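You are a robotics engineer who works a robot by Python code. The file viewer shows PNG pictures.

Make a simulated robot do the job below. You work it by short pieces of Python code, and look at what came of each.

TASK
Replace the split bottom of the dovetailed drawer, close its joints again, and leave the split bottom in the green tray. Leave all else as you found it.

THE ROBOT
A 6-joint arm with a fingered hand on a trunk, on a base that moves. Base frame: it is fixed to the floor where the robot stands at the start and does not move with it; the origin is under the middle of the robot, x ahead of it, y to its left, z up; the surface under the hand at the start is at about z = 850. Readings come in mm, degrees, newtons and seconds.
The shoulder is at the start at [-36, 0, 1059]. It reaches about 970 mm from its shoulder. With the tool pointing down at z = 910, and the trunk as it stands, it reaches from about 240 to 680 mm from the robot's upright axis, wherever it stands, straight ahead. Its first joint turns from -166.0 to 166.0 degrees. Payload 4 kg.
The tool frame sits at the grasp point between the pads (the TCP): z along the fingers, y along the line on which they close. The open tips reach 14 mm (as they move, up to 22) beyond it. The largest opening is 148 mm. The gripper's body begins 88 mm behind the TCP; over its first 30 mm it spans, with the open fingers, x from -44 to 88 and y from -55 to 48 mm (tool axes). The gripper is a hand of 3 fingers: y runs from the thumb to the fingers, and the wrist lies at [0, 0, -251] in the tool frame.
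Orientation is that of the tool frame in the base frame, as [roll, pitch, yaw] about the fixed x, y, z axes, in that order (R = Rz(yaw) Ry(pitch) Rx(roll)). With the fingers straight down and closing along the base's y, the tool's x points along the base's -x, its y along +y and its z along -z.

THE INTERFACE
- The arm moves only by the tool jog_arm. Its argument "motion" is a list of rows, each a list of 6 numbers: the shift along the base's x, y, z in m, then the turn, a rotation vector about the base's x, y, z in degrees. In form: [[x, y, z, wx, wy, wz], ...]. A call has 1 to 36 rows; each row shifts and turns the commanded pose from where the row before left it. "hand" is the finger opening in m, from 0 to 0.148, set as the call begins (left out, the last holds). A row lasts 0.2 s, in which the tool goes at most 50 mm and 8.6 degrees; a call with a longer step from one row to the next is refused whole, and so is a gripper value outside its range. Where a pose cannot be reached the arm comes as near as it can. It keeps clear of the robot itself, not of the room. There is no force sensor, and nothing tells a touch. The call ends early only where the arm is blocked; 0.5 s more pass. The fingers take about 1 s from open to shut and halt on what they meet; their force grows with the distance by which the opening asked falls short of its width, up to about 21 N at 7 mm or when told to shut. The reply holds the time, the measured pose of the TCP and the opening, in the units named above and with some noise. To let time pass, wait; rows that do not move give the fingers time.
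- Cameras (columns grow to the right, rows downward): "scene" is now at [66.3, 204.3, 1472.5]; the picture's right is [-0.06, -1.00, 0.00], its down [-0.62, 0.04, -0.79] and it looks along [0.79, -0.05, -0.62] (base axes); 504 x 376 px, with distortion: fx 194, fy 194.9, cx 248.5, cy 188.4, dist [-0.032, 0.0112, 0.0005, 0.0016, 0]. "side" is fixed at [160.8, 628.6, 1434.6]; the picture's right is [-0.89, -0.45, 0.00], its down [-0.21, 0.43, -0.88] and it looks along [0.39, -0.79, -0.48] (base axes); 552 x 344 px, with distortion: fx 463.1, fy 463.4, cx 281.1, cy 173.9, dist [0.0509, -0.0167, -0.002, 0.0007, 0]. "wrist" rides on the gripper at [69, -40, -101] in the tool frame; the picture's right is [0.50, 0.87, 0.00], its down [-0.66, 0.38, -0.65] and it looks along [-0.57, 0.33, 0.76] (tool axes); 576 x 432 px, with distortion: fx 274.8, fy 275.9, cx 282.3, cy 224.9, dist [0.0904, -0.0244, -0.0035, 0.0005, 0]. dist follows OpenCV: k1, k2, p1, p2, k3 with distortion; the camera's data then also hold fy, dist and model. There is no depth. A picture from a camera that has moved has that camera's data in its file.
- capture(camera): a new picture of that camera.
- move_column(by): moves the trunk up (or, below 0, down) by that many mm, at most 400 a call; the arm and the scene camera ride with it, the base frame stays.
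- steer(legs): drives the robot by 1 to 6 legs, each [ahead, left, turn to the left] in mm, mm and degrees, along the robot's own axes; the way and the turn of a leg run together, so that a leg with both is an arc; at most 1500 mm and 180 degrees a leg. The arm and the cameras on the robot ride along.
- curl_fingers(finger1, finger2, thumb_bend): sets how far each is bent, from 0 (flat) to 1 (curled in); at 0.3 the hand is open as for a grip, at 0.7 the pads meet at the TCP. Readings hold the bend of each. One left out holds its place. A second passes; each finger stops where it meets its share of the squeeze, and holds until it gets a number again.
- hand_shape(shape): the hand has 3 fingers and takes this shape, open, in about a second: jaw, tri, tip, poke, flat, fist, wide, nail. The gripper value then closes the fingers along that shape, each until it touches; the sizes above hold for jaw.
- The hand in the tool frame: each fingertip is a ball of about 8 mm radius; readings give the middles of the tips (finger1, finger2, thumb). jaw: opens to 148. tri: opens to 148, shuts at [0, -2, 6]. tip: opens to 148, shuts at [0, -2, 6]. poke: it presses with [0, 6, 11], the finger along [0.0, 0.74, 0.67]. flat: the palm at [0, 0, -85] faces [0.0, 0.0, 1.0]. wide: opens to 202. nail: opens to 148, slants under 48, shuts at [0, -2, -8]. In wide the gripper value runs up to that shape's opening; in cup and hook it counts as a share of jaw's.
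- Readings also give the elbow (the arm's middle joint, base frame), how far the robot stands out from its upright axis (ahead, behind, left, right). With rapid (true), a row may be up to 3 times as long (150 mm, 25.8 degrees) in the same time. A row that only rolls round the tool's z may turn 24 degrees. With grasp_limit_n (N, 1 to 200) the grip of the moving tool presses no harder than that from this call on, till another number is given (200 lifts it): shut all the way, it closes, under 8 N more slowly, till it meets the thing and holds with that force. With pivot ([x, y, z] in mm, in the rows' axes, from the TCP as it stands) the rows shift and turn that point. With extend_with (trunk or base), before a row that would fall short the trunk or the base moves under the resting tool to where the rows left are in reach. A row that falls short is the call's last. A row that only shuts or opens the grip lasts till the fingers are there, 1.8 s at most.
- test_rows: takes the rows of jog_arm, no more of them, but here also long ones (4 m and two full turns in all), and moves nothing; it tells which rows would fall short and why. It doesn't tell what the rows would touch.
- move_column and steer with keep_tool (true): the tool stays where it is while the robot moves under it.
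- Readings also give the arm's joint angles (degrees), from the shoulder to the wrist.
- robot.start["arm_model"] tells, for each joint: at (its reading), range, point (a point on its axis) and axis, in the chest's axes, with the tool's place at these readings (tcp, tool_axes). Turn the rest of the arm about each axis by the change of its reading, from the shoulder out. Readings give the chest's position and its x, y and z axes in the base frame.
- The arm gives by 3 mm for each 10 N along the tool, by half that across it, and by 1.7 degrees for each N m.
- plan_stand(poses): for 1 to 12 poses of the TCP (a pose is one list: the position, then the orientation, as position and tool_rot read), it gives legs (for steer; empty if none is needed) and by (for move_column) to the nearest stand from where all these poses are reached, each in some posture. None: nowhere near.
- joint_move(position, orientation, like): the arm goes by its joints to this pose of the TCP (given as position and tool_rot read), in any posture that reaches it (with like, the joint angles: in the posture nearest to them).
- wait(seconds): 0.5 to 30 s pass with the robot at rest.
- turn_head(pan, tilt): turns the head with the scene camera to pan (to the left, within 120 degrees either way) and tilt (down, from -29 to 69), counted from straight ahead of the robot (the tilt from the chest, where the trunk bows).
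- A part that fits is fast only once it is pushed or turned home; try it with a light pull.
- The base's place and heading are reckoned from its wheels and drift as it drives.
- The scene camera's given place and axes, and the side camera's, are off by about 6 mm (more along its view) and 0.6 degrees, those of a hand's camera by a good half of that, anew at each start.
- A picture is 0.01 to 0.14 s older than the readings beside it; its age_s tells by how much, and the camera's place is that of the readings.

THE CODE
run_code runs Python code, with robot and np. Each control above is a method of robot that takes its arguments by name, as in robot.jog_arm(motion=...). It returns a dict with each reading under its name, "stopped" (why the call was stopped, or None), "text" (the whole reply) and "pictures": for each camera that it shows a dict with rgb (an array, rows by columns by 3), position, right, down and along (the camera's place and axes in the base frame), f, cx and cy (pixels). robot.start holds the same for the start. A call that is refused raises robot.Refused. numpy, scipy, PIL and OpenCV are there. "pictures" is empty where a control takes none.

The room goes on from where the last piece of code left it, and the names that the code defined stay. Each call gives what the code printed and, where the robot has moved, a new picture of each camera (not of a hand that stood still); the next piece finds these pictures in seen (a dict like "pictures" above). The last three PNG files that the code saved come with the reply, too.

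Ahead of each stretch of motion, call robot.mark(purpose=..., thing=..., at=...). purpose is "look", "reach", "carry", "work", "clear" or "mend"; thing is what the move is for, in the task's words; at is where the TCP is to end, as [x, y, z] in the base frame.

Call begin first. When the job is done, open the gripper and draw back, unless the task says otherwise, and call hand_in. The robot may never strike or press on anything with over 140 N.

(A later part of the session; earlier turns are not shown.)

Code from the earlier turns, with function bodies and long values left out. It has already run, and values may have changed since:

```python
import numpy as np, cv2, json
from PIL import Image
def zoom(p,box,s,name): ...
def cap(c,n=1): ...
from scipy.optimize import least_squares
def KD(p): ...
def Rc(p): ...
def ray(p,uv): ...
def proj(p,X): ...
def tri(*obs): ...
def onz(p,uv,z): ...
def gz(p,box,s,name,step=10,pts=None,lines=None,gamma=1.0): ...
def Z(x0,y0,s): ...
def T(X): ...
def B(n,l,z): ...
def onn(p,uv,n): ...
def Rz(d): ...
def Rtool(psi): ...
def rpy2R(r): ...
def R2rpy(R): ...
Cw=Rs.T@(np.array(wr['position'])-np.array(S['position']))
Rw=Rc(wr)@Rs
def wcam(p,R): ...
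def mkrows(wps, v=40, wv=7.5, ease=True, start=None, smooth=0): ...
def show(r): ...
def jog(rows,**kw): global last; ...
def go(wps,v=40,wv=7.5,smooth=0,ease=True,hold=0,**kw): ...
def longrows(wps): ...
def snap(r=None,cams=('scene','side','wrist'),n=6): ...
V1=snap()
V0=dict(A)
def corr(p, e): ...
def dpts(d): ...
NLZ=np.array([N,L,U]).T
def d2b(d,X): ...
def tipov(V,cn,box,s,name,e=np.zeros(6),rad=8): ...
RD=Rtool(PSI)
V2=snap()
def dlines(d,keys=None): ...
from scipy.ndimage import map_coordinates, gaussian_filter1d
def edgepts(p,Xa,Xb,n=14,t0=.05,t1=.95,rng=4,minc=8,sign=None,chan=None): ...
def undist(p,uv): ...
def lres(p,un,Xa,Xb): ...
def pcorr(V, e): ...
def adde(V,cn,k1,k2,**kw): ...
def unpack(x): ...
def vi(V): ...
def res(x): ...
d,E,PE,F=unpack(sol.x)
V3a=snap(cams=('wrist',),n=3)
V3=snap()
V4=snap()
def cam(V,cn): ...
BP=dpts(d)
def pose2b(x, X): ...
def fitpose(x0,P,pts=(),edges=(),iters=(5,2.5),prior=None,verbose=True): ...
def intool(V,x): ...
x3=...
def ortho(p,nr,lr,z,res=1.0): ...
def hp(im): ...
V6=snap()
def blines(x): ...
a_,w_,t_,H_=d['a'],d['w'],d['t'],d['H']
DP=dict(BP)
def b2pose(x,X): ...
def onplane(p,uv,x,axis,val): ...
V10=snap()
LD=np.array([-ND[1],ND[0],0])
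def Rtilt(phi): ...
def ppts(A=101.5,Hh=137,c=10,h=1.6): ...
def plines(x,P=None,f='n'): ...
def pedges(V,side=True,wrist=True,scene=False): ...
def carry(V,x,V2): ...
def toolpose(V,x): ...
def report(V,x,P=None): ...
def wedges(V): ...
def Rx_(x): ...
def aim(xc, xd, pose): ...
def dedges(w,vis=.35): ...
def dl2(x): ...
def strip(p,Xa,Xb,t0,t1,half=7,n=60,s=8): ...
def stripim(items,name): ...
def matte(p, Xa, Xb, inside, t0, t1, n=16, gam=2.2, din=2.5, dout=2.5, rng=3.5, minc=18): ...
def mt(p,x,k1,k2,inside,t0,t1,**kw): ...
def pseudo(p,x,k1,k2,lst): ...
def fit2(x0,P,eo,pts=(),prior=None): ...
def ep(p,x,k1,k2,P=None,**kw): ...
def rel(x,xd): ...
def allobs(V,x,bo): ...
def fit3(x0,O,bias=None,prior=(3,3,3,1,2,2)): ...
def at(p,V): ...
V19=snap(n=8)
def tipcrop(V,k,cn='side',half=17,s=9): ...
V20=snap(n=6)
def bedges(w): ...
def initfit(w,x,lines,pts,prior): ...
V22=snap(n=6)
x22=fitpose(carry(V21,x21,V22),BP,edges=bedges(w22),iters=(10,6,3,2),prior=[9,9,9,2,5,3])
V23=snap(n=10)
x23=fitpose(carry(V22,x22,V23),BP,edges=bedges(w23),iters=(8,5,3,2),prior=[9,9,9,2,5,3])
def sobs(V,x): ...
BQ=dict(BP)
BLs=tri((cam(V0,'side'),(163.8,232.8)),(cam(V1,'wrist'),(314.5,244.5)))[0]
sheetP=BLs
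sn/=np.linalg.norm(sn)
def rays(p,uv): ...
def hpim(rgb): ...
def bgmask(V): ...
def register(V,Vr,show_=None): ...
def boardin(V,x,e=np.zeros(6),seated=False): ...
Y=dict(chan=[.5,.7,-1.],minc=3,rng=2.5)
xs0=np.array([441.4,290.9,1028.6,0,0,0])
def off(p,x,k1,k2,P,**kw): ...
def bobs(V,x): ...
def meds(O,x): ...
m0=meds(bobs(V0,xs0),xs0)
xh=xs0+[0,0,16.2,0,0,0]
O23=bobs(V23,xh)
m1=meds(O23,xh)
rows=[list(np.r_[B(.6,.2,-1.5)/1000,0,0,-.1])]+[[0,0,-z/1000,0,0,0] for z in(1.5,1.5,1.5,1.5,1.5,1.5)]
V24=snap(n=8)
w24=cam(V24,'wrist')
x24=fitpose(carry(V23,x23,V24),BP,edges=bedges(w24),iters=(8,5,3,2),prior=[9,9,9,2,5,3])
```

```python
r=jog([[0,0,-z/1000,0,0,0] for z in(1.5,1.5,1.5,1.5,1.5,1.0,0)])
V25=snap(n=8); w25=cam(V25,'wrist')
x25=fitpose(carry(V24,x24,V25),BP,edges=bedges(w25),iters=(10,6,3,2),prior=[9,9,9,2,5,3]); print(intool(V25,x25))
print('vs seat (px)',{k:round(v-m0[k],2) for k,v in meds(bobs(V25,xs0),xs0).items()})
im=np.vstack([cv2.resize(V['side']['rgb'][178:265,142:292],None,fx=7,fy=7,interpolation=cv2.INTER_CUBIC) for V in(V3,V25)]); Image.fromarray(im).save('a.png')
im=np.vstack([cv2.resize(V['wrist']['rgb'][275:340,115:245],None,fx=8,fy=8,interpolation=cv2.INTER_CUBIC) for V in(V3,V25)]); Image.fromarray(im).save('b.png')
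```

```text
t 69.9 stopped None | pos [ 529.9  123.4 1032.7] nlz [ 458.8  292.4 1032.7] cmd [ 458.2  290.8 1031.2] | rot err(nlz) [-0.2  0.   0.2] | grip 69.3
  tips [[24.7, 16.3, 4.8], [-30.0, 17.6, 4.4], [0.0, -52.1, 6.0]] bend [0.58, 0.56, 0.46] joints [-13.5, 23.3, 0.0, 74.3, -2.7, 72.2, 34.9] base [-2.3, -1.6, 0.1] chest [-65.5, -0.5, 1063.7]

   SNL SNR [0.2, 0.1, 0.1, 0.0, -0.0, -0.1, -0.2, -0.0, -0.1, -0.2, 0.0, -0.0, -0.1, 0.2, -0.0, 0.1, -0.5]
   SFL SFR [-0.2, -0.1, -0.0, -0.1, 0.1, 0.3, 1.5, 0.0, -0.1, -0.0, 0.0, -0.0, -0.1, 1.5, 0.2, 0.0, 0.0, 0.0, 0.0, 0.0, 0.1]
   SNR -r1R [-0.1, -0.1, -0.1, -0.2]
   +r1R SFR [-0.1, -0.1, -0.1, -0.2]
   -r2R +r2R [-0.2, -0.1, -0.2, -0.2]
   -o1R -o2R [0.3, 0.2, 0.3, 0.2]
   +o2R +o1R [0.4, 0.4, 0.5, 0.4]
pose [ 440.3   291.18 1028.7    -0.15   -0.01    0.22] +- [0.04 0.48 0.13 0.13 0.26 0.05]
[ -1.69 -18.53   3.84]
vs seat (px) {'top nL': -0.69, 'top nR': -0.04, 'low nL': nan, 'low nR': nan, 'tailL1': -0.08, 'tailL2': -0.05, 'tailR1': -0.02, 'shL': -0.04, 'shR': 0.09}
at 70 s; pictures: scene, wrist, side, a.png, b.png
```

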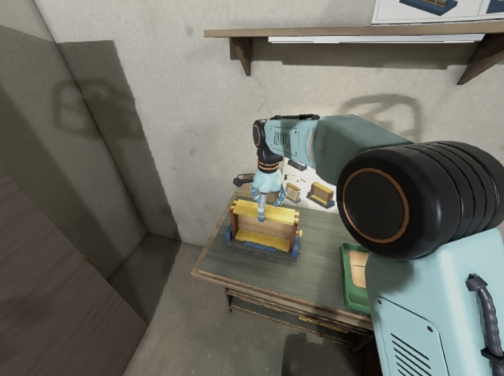

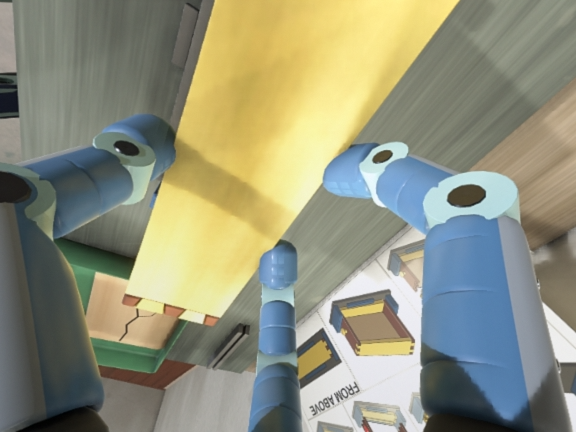

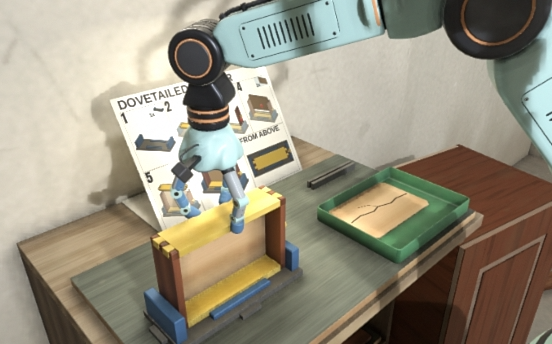

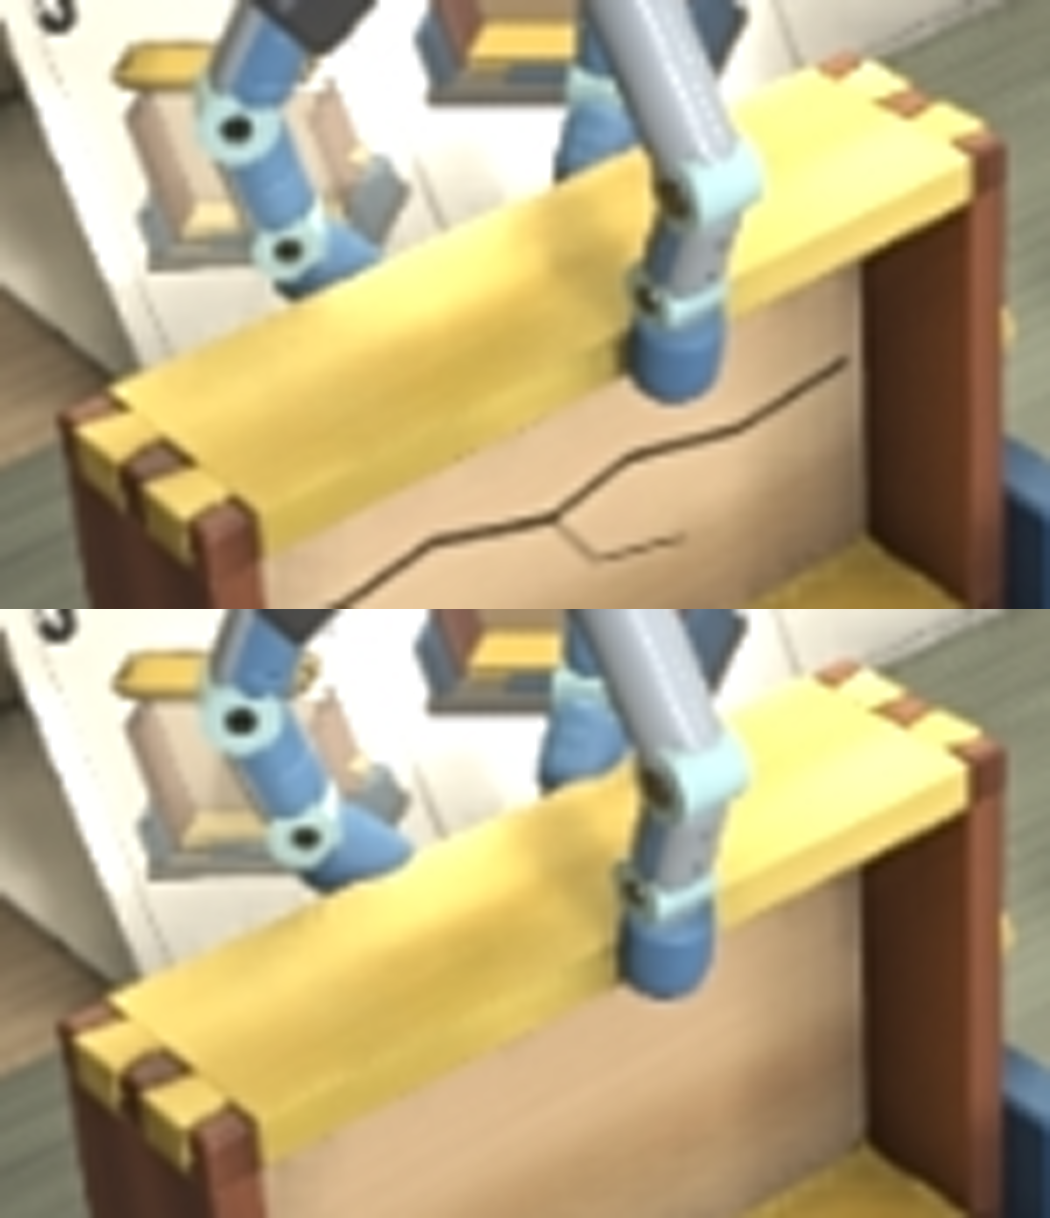

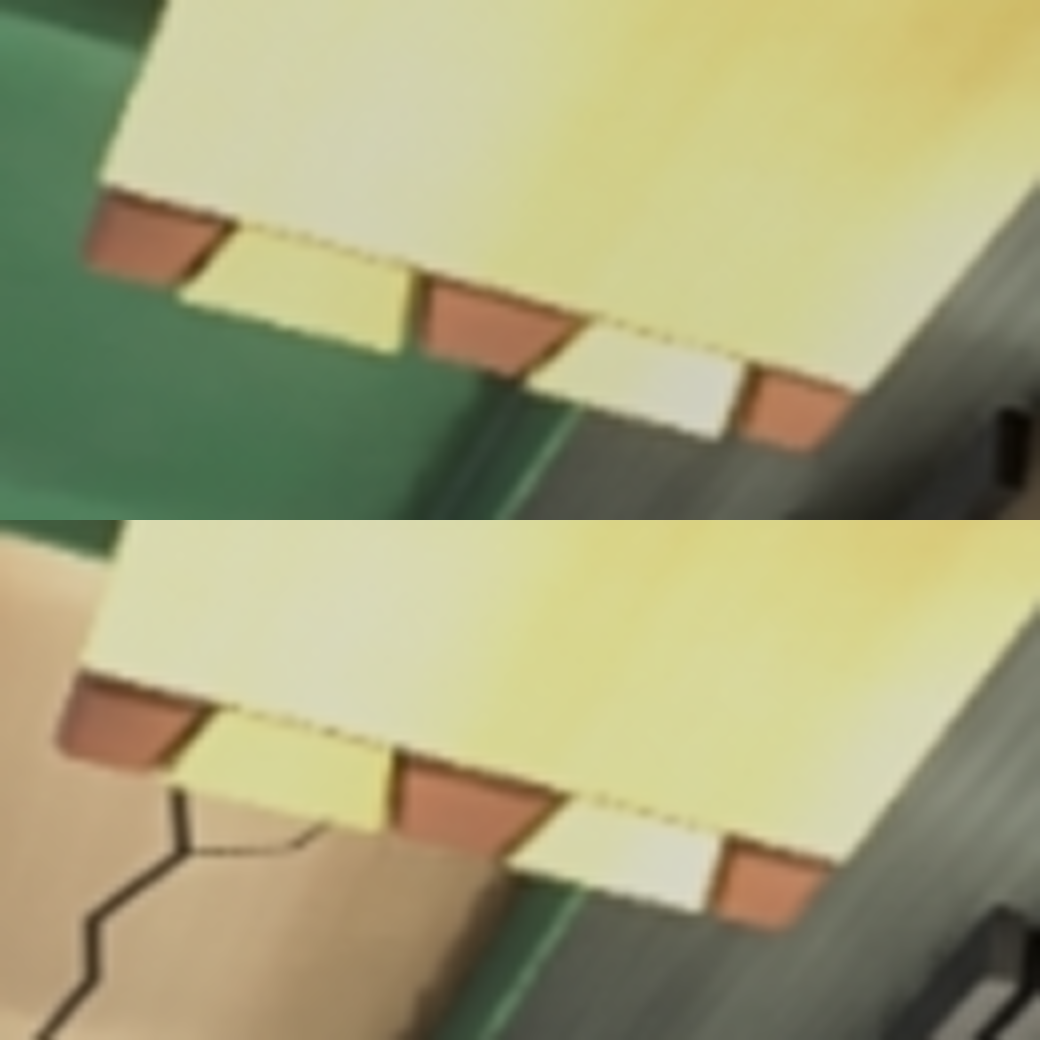

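```python
r=jog([[0,0,-z/1000,0,0,0] for z in(1.5,1.5,1.5,1.0,0,0)])
V26=snap(n=8); w26=cam(V26,'wrist')
def camtcp(V):
    p=V['wrist']; R=(Rw.T@Rc(p)).T; return np.array(p['position'])-R@Cw,R
def intool2(V,x):
    t,R=camtcp(V); return (R.T@(pose2b(x,[0,0,0])[0]-t)).round(2),T(t)
x26=fitpose(x25,BP,edges=bedges(w26),iters=(10,6,3,2),prior=[9,9,9,2,5,3],verbose=False); print(x26.round(2))
for V,x in((V3,x3),(V22,x22),(V23,x23),(V24,x24),(V25,x25),(V26,x26)): print(intool2(V,x),T(V['cmd'][0]))
print('vs seat (px)',{k:round(v-m0[k],2) for k,v in meds(bobs(V26,xs0),xs0).items()})
im=np.vstack([cv2.resize(V['wrist']['rgb'][275:340,115:245],None,fx=8,fy=8,interpolation=cv2.INTER_CUBIC) for V in(V25,V26)]); Image.fromarray(im).save('b.png')
```

```text
t 71.2 stopped None | pos [ 530.8  122.8 1030.9] nlz [ 459.9  292.1 1030.9] cmd [ 458.2  290.8 1025.7] | rot err(nlz) [0.  0.  0.2] | grip 69.9
  tips [[25.2, 15.5, 4.1], [-30.0, 17.6, 4.4], [0.0, -52.1, 6.0]] bend [0.59, 0.57, 0.46] joints [-13.4, 23.6, 0.0, 74.3, -2.5, 71.9, 34.8] base [-2.3, -1.6, 0.1] chest [-65.9, -0.6, 1063.6]
[ 440.6   291.11 1029.32   -0.14    0.05    0.13]
(array([ -1.59, -15.37,   1.32]), array([ 454.8,  291. , 1030.5])) [ 452.7  291.  1028.8]
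(array([ -2.07, -19.3 ,   5.44]), array([334.5, 164.5, 898.6])) [333.3 163.  898.5]
(array([ -2.06, -19.29,   5.57]), array([ 458.6,  293.4, 1050.7])) [ 457.6  290.6 1050.2]
(array([ -1.97, -19.27,   5.59]), array([ 461. ,  293.3, 1040.1])) [ 458.2  290.8 1039.7]
(array([ -1.93, -19.19,   4.82]), array([ 459.5,  292.7, 1033.7])) [ 458.2  290.8 1031.2]
(array([ -2.04, -19.4 ,   2.48]), array([ 460. ,  292.7, 1032. ])) [ 458.2  290.8 1025.7]
vs seat (px) {'top nL': -1.12, 'top nR': -0.26, 'low nL': nan, 'low nR': nan, 'tailL1': -0.12, 'tailL2': -0.1, 'tailR1': -0.01, 'shL': 0.14, 'shR': 0.2}
at 71 s; pictures: scene, wrist, side, b.png
```

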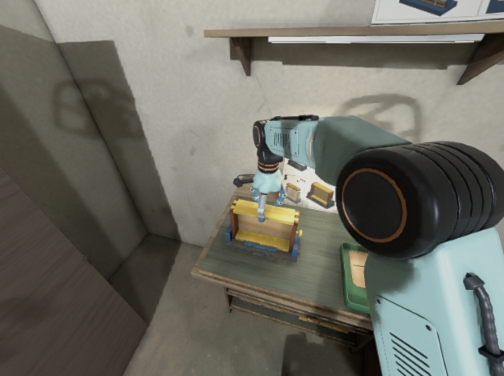

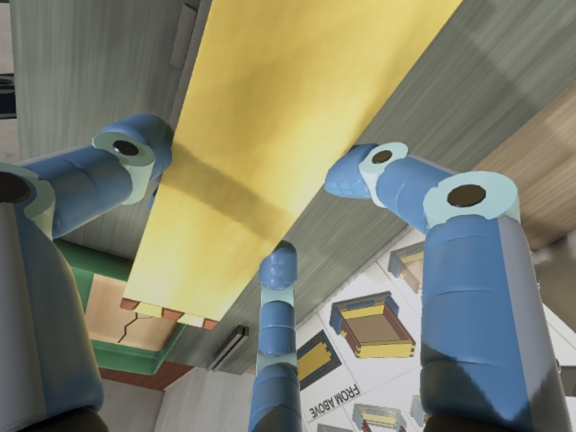

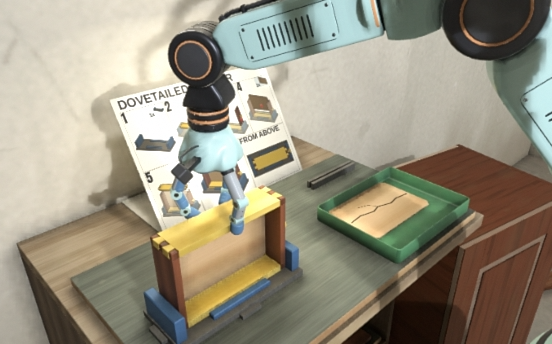

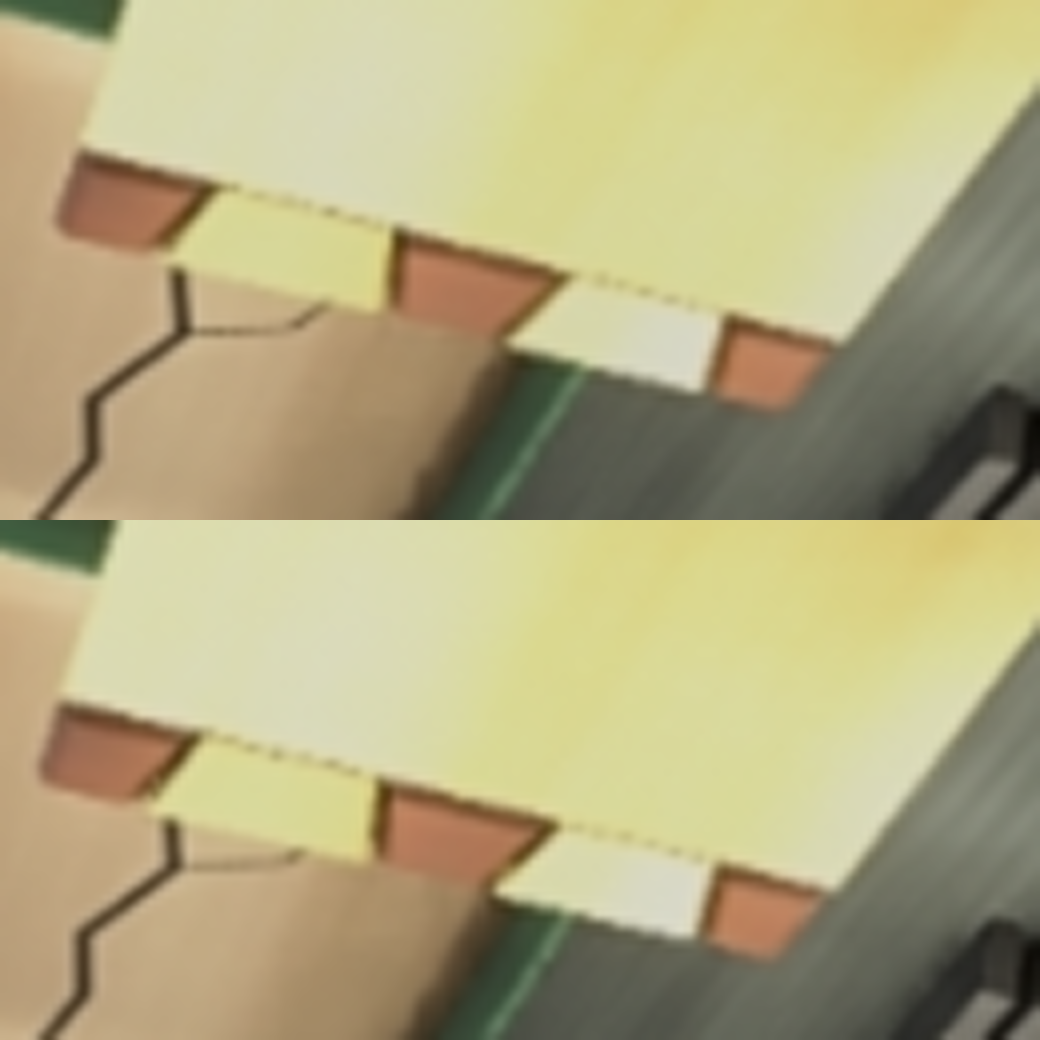

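```python
robot.mark(purpose='work',thing='top side of the dovetailed drawer (light pull to check the joints)',at=B(459,292,1035).tolist())
r=jog([[0,0,z/1000,0,0,0] for z in(2.5,2.5,2,1.2,.8,0)])
V27=snap(n=8); w27=cam(V27,'wrist')
x27=fitpose(x26,BP,edges=bedges(w27),iters=(10,6,3,2),prior=[9,9,9,2,5,3],verbose=False); print(x27.round(2),intool2(V27,x27))
print('vs seat (px)',{k:round(v-m0[k],2) for k,v in meds(bobs(V27,xs0),xs0).items()})
im=np.vstack([cv2.resize(V['wrist']['rgb'][275:340,115:245],None,fx=8,fy=8,interpolation=cv2.INTER_CUBIC) for V in(V26,V27)]); Image.fromarray(im).save('b.png')
im=np.vstack([cv2.resize(V['side']['rgb'][178:265,142:292],None,fx=7,fy=7,interpolation=cv2.INTER_CUBIC) for V in(V26,V27)]); Image.fromarray(im).save('a.png')
```

```text
t 72.5 stopped None | pos [ 529.8  124.  1034.3] nlz [ 458.5  292.9 1034.3] cmd [ 458.2  290.8 1034.7] | rot err(nlz) [-0.3  0.   0.2] | grip 69.8
  tips [[24.9, 15.6, 4.6], [-30.0, 17.6, 4.4], [0.0, -52.1, 6.0]] bend [0.58, 0.56, 0.46] joints [-13.6, 23.2, 0.0, 74.4, -2.8, 72.2, 35.0] base [-2.3, -1.6, 0.1] chest [-65.3, -0.4, 1063.7]
[ 439.56  290.81 1029.44   -0.51   -0.16    0.18] (array([ -2.16, -19.39,   3.76]), array([ 459. ,  292.5, 1033.4]))
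vs seat (px) {'top nL': -0.6, 'top nR': -0.87, 'low nL': nan, 'low nR': nan, 'tailL1': 0.6, 'tailL2': 0.55, 'tailR1': 1.06, 'shL': -0.39, 'shR': -0.28}
at 73 s; pictures: scene, wrist, side, b.png, a.png
```

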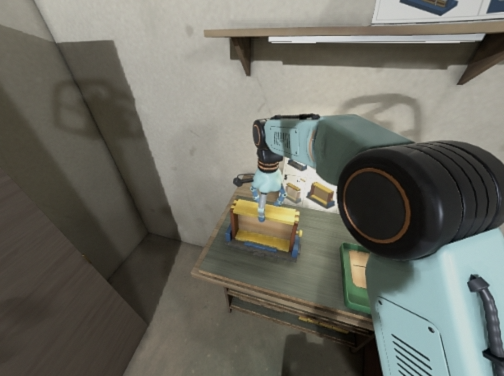

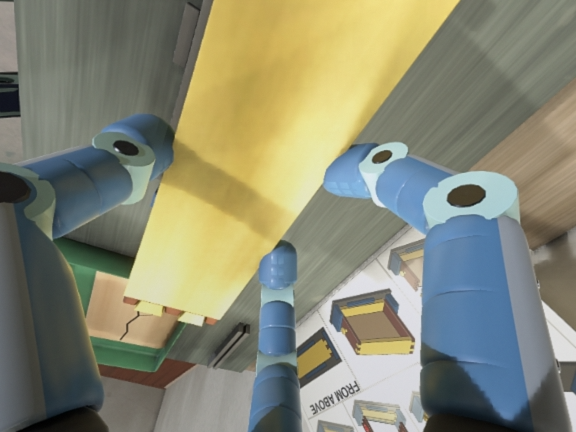

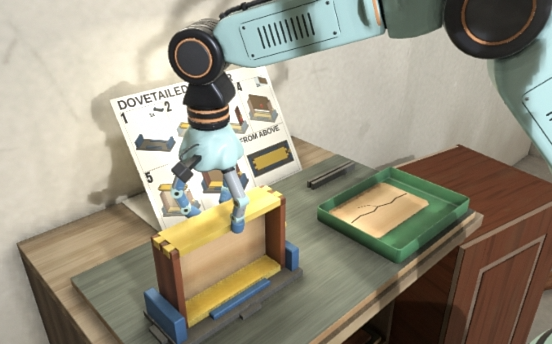

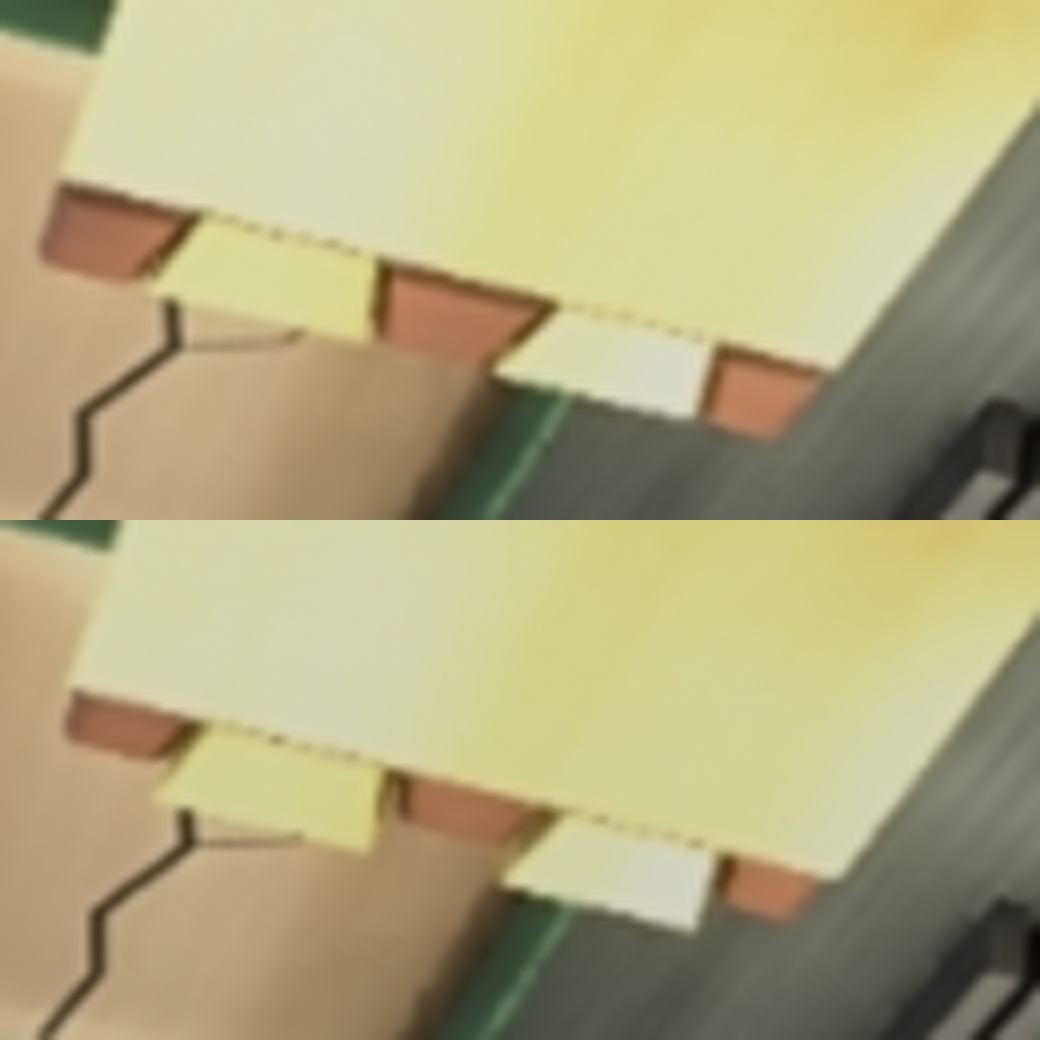

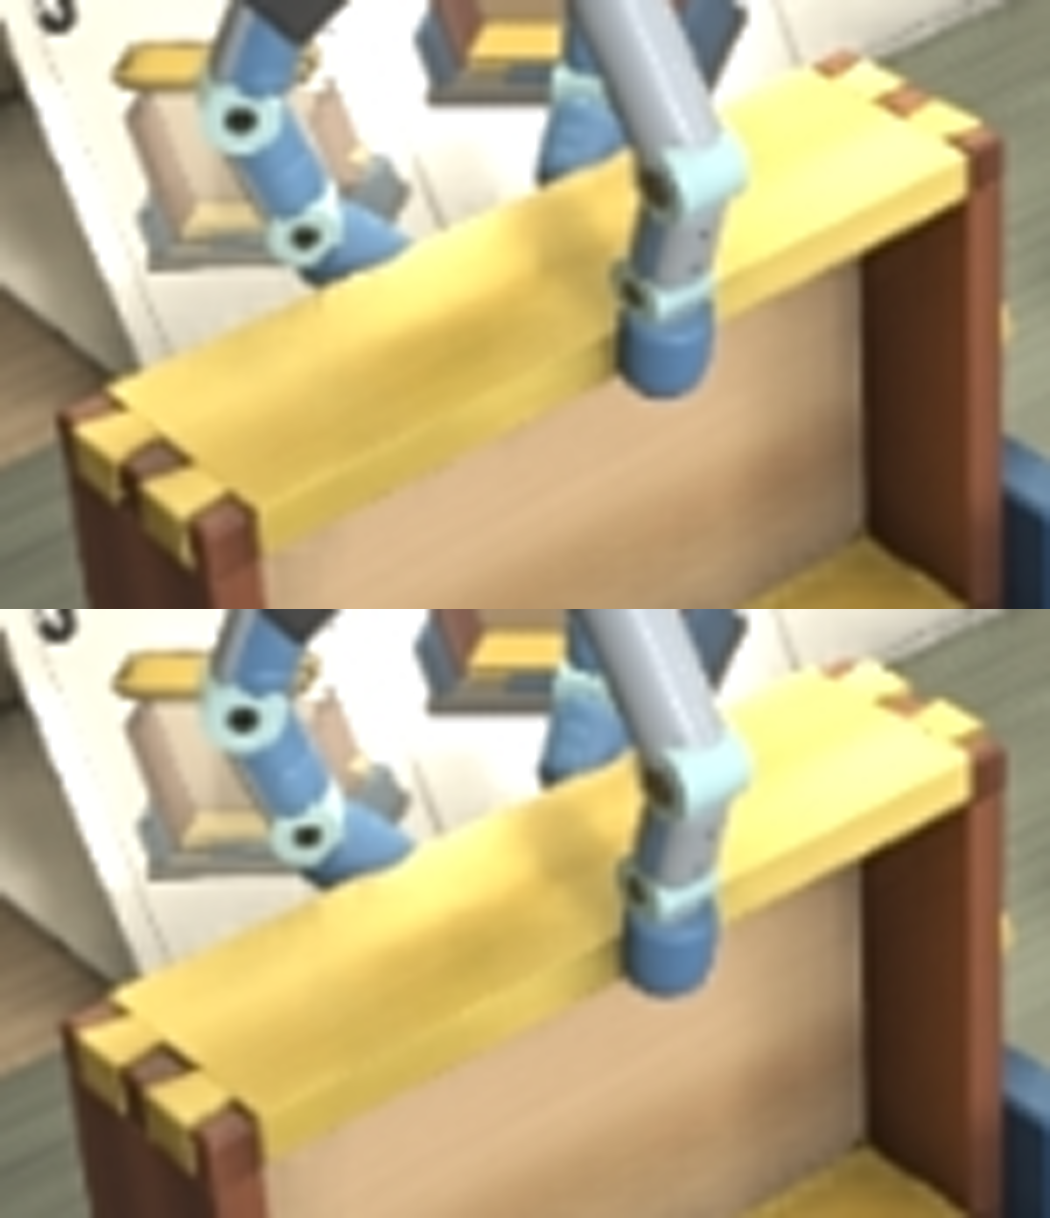

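```python
def jointview(V,x,s=16):
    p=cam(V,'wrist'); x=fitpose(x,BP,edges=bedges(p),iters=(3,2),prior=[9,9,9,2,5,3],verbose=False)
    ll,nn=np.meshgrid(np.arange(-93,-114,-1/s),np.arange(-33,33,1/s),indexing='ij')
    X=pose2b(x,np.c_[nn.ravel(),ll.ravel(),0*ll.ravel()]); q=proj(p,X).astype(np.float32).reshape(nn.shape+(2,))
    return cv2.remap(p['rgb'],q[...,0],q[...,1],cv2.INTER_CUBIC),x
ims=[]
for nm,V,x in(('3a',V3a,np.array([440.3,290.4,1029.2,0,0,0.])),('3',V3,x3),('25',V25,x25),('26',V26,x26),('27',V27,x27)):
    im,x=jointview(V,x); ims.append(im[40:300].copy()); cv2.putText(ims[-1],nm,(5,20),0,.7,(255,0,0),2)
    red=im[...,0].astype(float)-im[...,1]; nn=np.arange(-33,33,1/16); ll=np.arange(-93,-114,-1/16)
    row=red[(ll<-100)&(ll>-103)].mean(0); out=[]
    for lo,hi in((-9,9),(17,32)):
        k=(nn>lo)&(nn<hi); wv=np.clip(row[k]-30,0,None); out.append(round(float(nn[k]@wv/wv.sum()),2))
    col=red[:,(nn>22.5)&(nn<26)].mean(1); i=np.where(col>col.max()/2)[0]
    print(nm,'pin centres',out,'far pin spans',ll[i[0]].round(2),ll[i[-1]].round(2))
Image.fromarray(np.vstack(ims)).save('a.png')
```

```text
3a pin centres [-0.15, 24.21] far pin spans -97.81 -108.56
3 pin centres [0.25, 24.57] far pin spans -97.75 -108.19
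25 pin centres [-0.18, 24.11] far pin spans -98.12 -109.38
26 pin centres [-0.2, 24.16] far pin spans -98.0 -109.31
27 pin centres [-0.1, 24.17] far pin spans -97.19 -104.75
at 73 s; pictures: a.png
```

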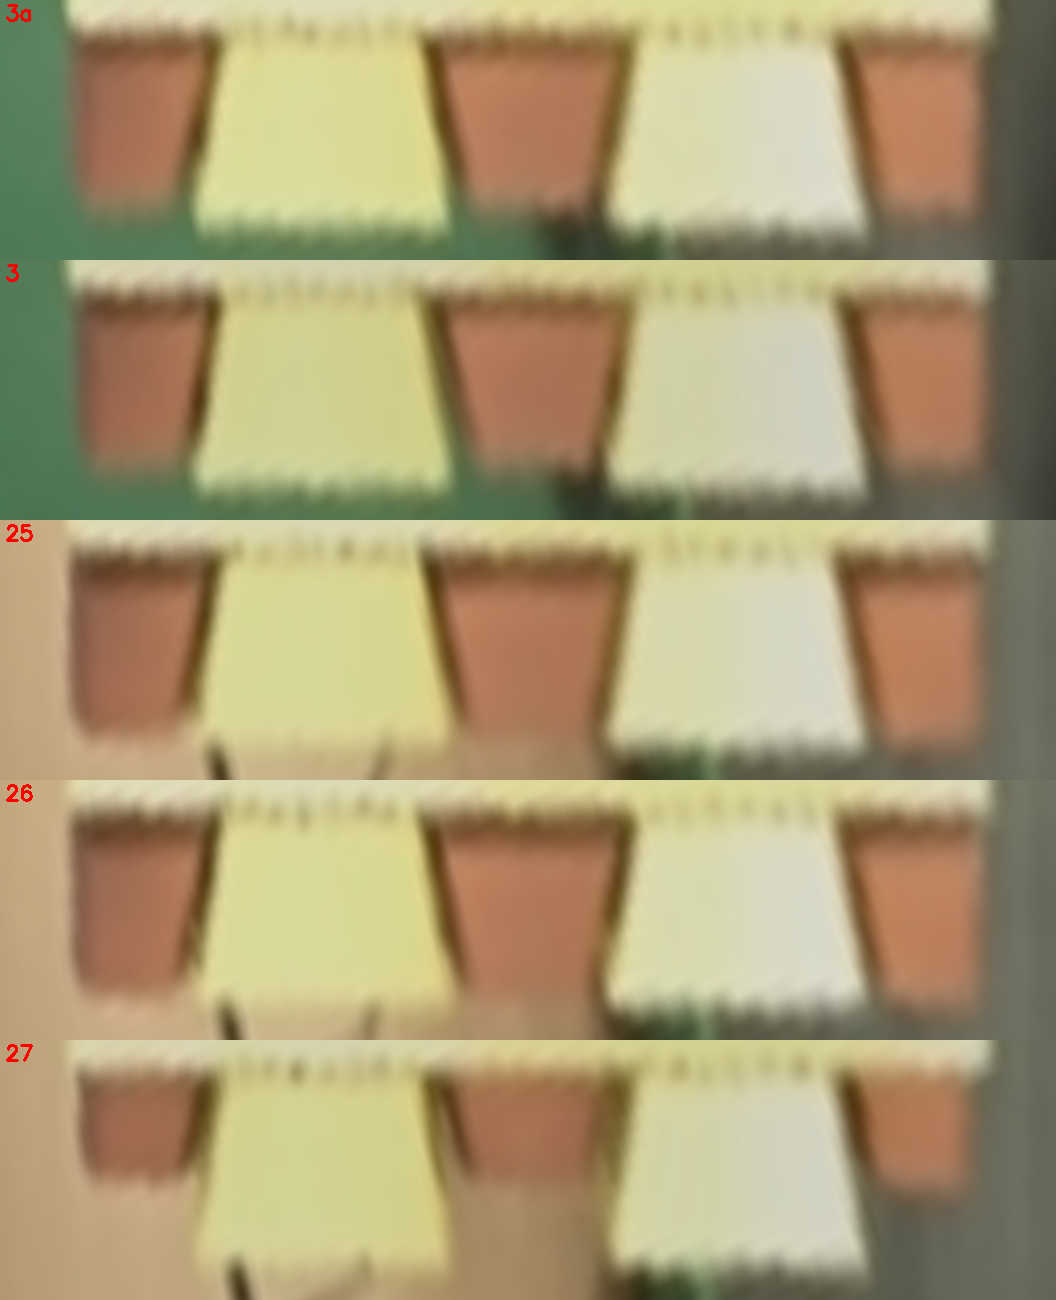

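```python
robot.mark(purpose='work',thing='top side of the dovetailed drawer (lift clear and press home again)',at=B(459,292,1030).tolist())
r=jog([[0,0,z/1000,0,0,0] for z in(3,4,4,3,0,-1.5,-1.5,-1.5,-1.5,-1.5,-1.5,-2)])
def state(V,x):
    im,x=jointview(V,x); red=im[...,0].astype(float)-im[...,1]; nn=np.arange(-33,33,1/16); ll=np.arange(-93,-114,-1/16)
    col=red[:,(nn>22.5)&(nn<26)].mean(1); i=np.where(col>col.max()/2)[0]
    m=meds(bobs(V,x*[0,0,1,0,0,0]+xs0*[1,1,0,1,1,1]),xs0)
    print('  right end up %.2f'%((109.35+ll[i[-1]])/1.75),'left end up %.2f'%((np.nanmean([m['tailL1']-m0['tailL1'],m['tailL2']-m0['tailL2']])+.1)/.39),'in hand',intool2(V,x),'cmd z %.1f'%V['cmd'][0][2])
    return x
V28=snap(n=8,cams=('wrist','side','scene'))
x28=fitpose(carry(V27,x27,V28),BP,edges=bedges(cam(V28,'wrist')),iters=(10,6,3,2),prior=[9,9,9,2,5,3],verbose=False); x28=state(V28,x28); print(x28.round(2))
gz(V28['side'],(142,172,292,270),8,'a.png',step=0)
```

```text
t 75.4 stopped None | pos [ 529.1  123.4 1039. ] nlz [ 458.1  292.1 1039. ] cmd [ 458.2  290.8 1037.7] | rot err(nlz) [-0.3  0.   0.2] | grip 69.8
  tips [[24.9, 15.6, 4.6], [-30.0, 17.6, 4.4], [0.0, -52.1, 6.0]] bend [0.58, 0.56, 0.46] joints [-13.5, 23.0, 0.0, 74.0, -2.8, 72.8, 34.9] base [-2.3, -1.6, 0.1] chest [-65.3, -0.4, 1063.7]
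  right end up 5.91 left end up 6.31 in hand (array([ -2.14, -19.41,   3.84]), array([ 459.9,  291.5, 1037.4])) cmd z 1037.7
[ 440.52  289.79 1033.33   -0.6    -0.35    0.21]
at 75 s; pictures: scene, wrist, side, a.png
```

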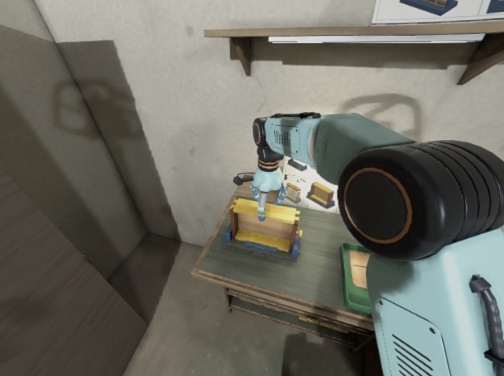

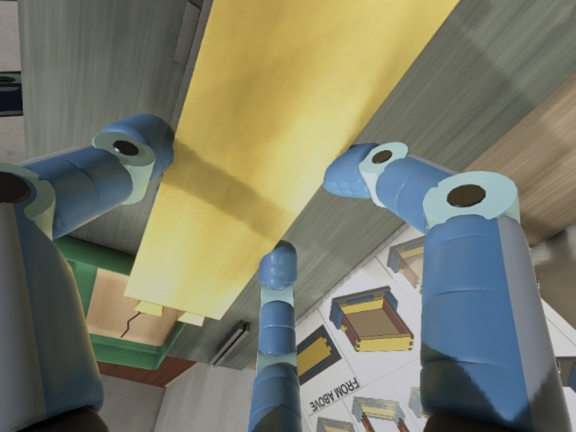

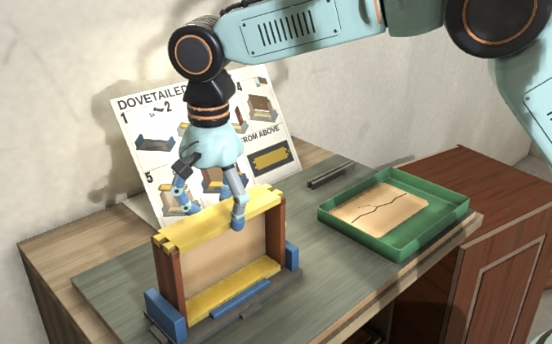

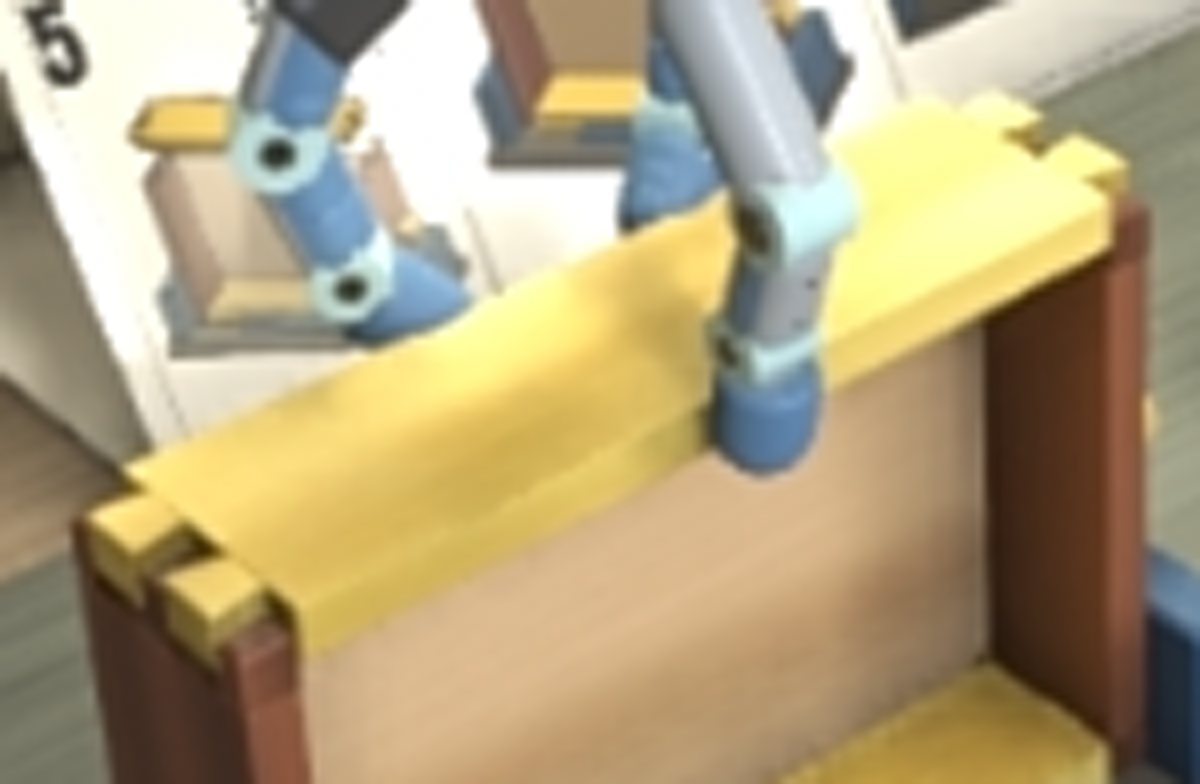

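```python
def frame(V):
    s=dict(cam(V0,'side')); s['rgb']=V['side']['rgb']
    return [off(s,xs0,a1,a2,DP,t0=.05,t1=.4,n=12,rng=2.5) for a1,a2 in(('OFlL','OFbL'),('SNlL','LNbL'),('ONlR','ONbR'),('SNlR','LNbR'))],off(s,xs0,'LNbL','LNbR',DP,t0=.02,t1=.18,n=10,rng=2)
for nm,V in(('0',V0),('23',V23),('24',V24),('25',V25),('26',V26),('27',V27),('28',V28)): print(nm,frame(V))
r=jog([list(np.r_[B(0,.5,-2)/1000,0,0,0]),list(np.r_[B(0,.3,-2)/1000,0,0,0])]+[[0,0,-z/1000,0,0,0] for z in(2,2,2,2,2,1.7,0,0)])
V29=snap(n=8)
x29=fitpose(x26,BP,edges=bedges(cam(V29,'wrist')),iters=(10,6,3,2),prior=[9,9,9,2,5,3],verbose=False); x29=state(V29,x29); print(x29.round(2),frame(V29))
gz(V29['side'],(142,172,292,270),8,'a.png',step=0)
```

```text
0 ([0.11, 0.53, 0.29, 0.08], 0.3)
23 ([0.39, 0.51, 0.42, 0.22], 0.05)
24 ([0.79, 1.01, 0.42, 0.24], 0.04)
25 ([-0.03, 0.39, 0.18, -0.01], 0.09)
26 ([0.1, 0.51, 0.29, 0.18], 0.1)
27 ([-0.27, 0.16, 0.18, -0.03], 0.05)
28 ([-0.38, 0.13, 0.21, -0.03], 0.05)
t 77.4 stopped None | pos [ 529.5  125.2 1025.9] nlz [ 457.8  294.  1025.9] cmd [ 458.2  291.6 1022. ] | rot err(nlz) [-0.2  0.1  0.2] | grip 69.8
  tips [[25.1, 16.4, 3.7], [-30.0, 17.6, 4.4], [0.0, -52.1, 6.0]] bend [0.59, 0.56, 0.46] joints [-13.6, 23.7, 0.0, 74.9, -2.7, 71.2, 35.0] base [-2.3, -1.6, 0.1] chest [-65.7, -0.6, 1063.7]
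  right end up 0.09 left end up -0.55 in hand (array([ -2.5 , -19.35,  -2.64]), array([ 461. ,  292.1, 1025.6])) cmd z 1022.0
[ 441.53  290.05 1028.03   -0.15    0.02    0.31] ([0.15, 0.51, 0.28, 0.05], 0.16)
at 77 s; pictures: scene, wrist, side, a.png
```

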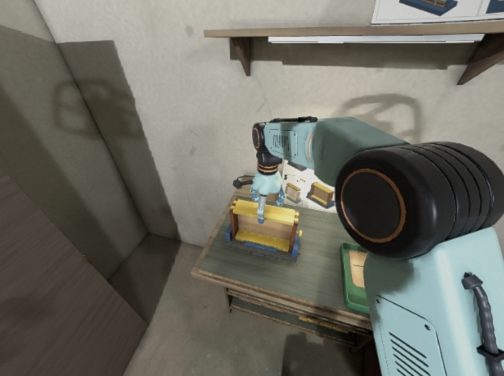

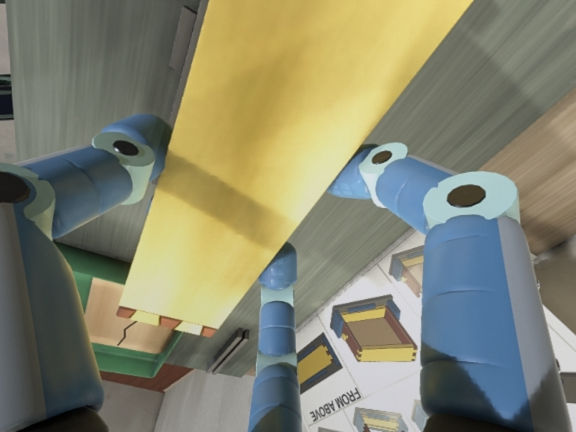

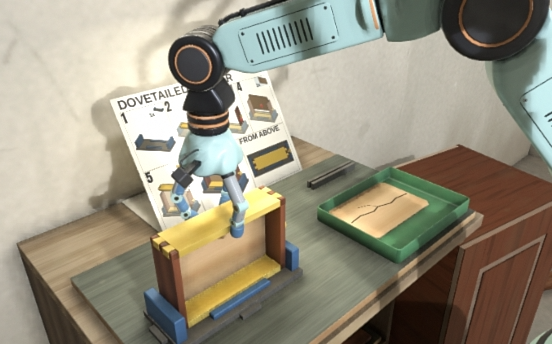

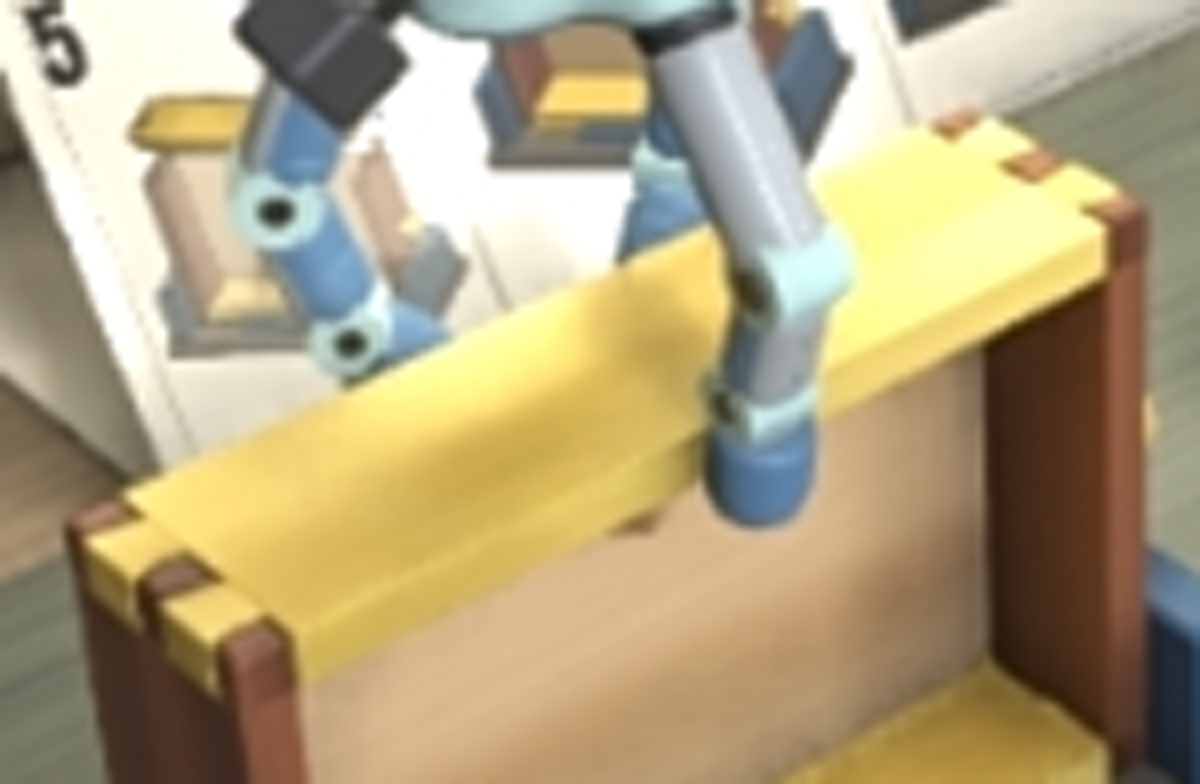

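```python
robot.mark(purpose='work',thing='top side of the dovetailed drawer (light pull to check the joints)',at=B(459,292,1028).tolist())
r=jog([[0,0,z/1000,0,0,0] for z in(2,1.8,1.1,.7,0)])
V30=snap(n=10)
x30=fitpose(x29,BP,edges=bedges(cam(V30,'wrist')),iters=(10,6,3,2),prior=[9,9,9,2,5,3],verbose=False); x30=state(V30,x30); print(x30.round(2),frame(V30))
Image.fromarray(np.vstack([jointview(V,x)[0][40:300] for V,x in((V3a,np.array([440.3,290.4,1029.2,0,0,0.])),(V29,x29),(V30,x30))])).save('a.png')
```

```text
t 78.7 stopped None | pos [ 530.4  124.9 1027.5] nlz [ 458.8  294.  1027.5] cmd [ 458.2  291.6 1027.6] | rot err(nlz) [-0.3  0.   0.2] | grip 69.8
  tips [[25.3, 15.9, 5.1], [-30.0, 17.6, 4.4], [0.0, -52.1, 6.0]] bend [0.59, 0.56, 0.46] joints [-13.6, 23.6, 0.0, 74.8, -2.8, 71.4, 35.1] base [-2.3, -1.6, 0.1] chest [-65.3, -0.5, 1063.7]
  right end up 0.06 left end up -0.81 in hand (array([ -2.41, -19.38,  -1.4 ]), array([ 460.7,  293.8, 1028.4])) cmd z 1027.6
[ 441.21  291.89 1029.54   -0.11   -0.04    0.24] ([0.26, 0.56, 0.23, 0.0], 0.13)
at 79 s; pictures: scene, wrist, side, a.png
```

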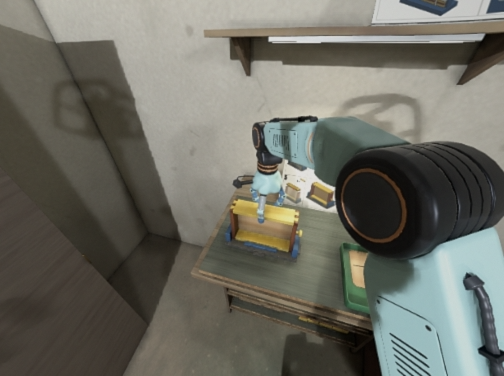

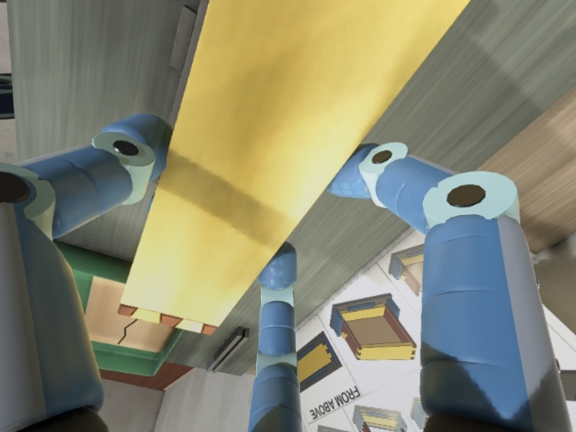

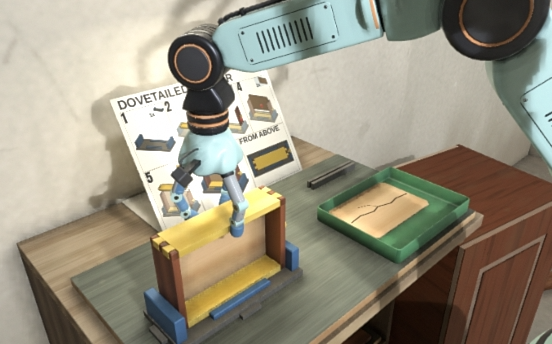

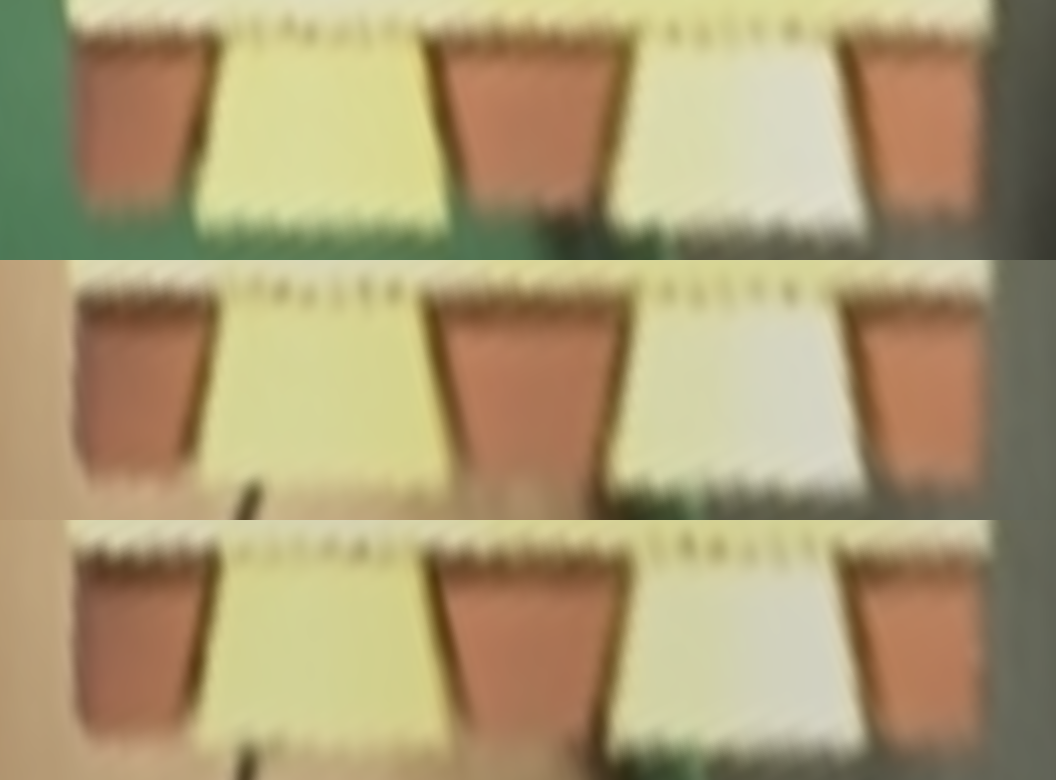

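```python
robot.mark(purpose='clear',thing='top side of the dovetailed drawer',at=B(458,291,1060).tolist())
r=jog([[0.]*6,[0.]*6,[0.]*6]+[[0,0,z/1000,0,0,0] for z in(5,12,14)],hand=0.108)
robot.mark(purpose='reach',thing='right dovetail joint of the top side',at=B(440.5,212,1048).tolist())
r=go([(B(450,250,1064),RD),(B(440.5,212,1061),RD),(B(440.5,212,1051),RD)],v=14,smooth=8,hand=0.0,grasp_limit_n=200)
V31=snap(n=8)
gz(V31['side'],(142,140,312,280),7,'a.png',step=0)
```

```text
t 81.2 stopped None | pos [ 530.9  123.6 1060.5] nlz [ 459.7  292.9 1060.5] cmd [ 458.2  291.6 1058.6] | rot err(nlz) [-0.3  0.   0.2] | grip 108.4
  tips [[54.0, 31.9, 5.6], [-53.0, 30.6, 5.9], [0.0, -62.4, 5.4]] bend [0.41, 0.41, 0.41] joints [-13.7, 22.8, 0.0, 70.9, -2.7, 76.1, 34.9] base [-2.3, -1.6, 0.1] chest [-65.3, -0.4, 1063.7]
t 83.3 stopped None | pos [ 488.    55.2 1052.6] nlz [ 442.   214.2 1052.6] cmd [ 440.5  212.  1051. ] | rot err(nlz) [-0.1 -0.1 -0.2] | grip 57.8
  tips [[31.8, 18.0, 6.4], [-31.4, 18.6, 5.3], [-0.4, -38.0, 6.0]] bend [0.55, 0.55, 0.53] joints [-6.6, 14.2, 0.0, 85.6, -1.3, 70.1, 27.3] base [-2.3, -1.6, 0.1] chest [-65.3, -0.4, 1063.7]
at 85 s; pictures: scene, wrist, side, a.png
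```

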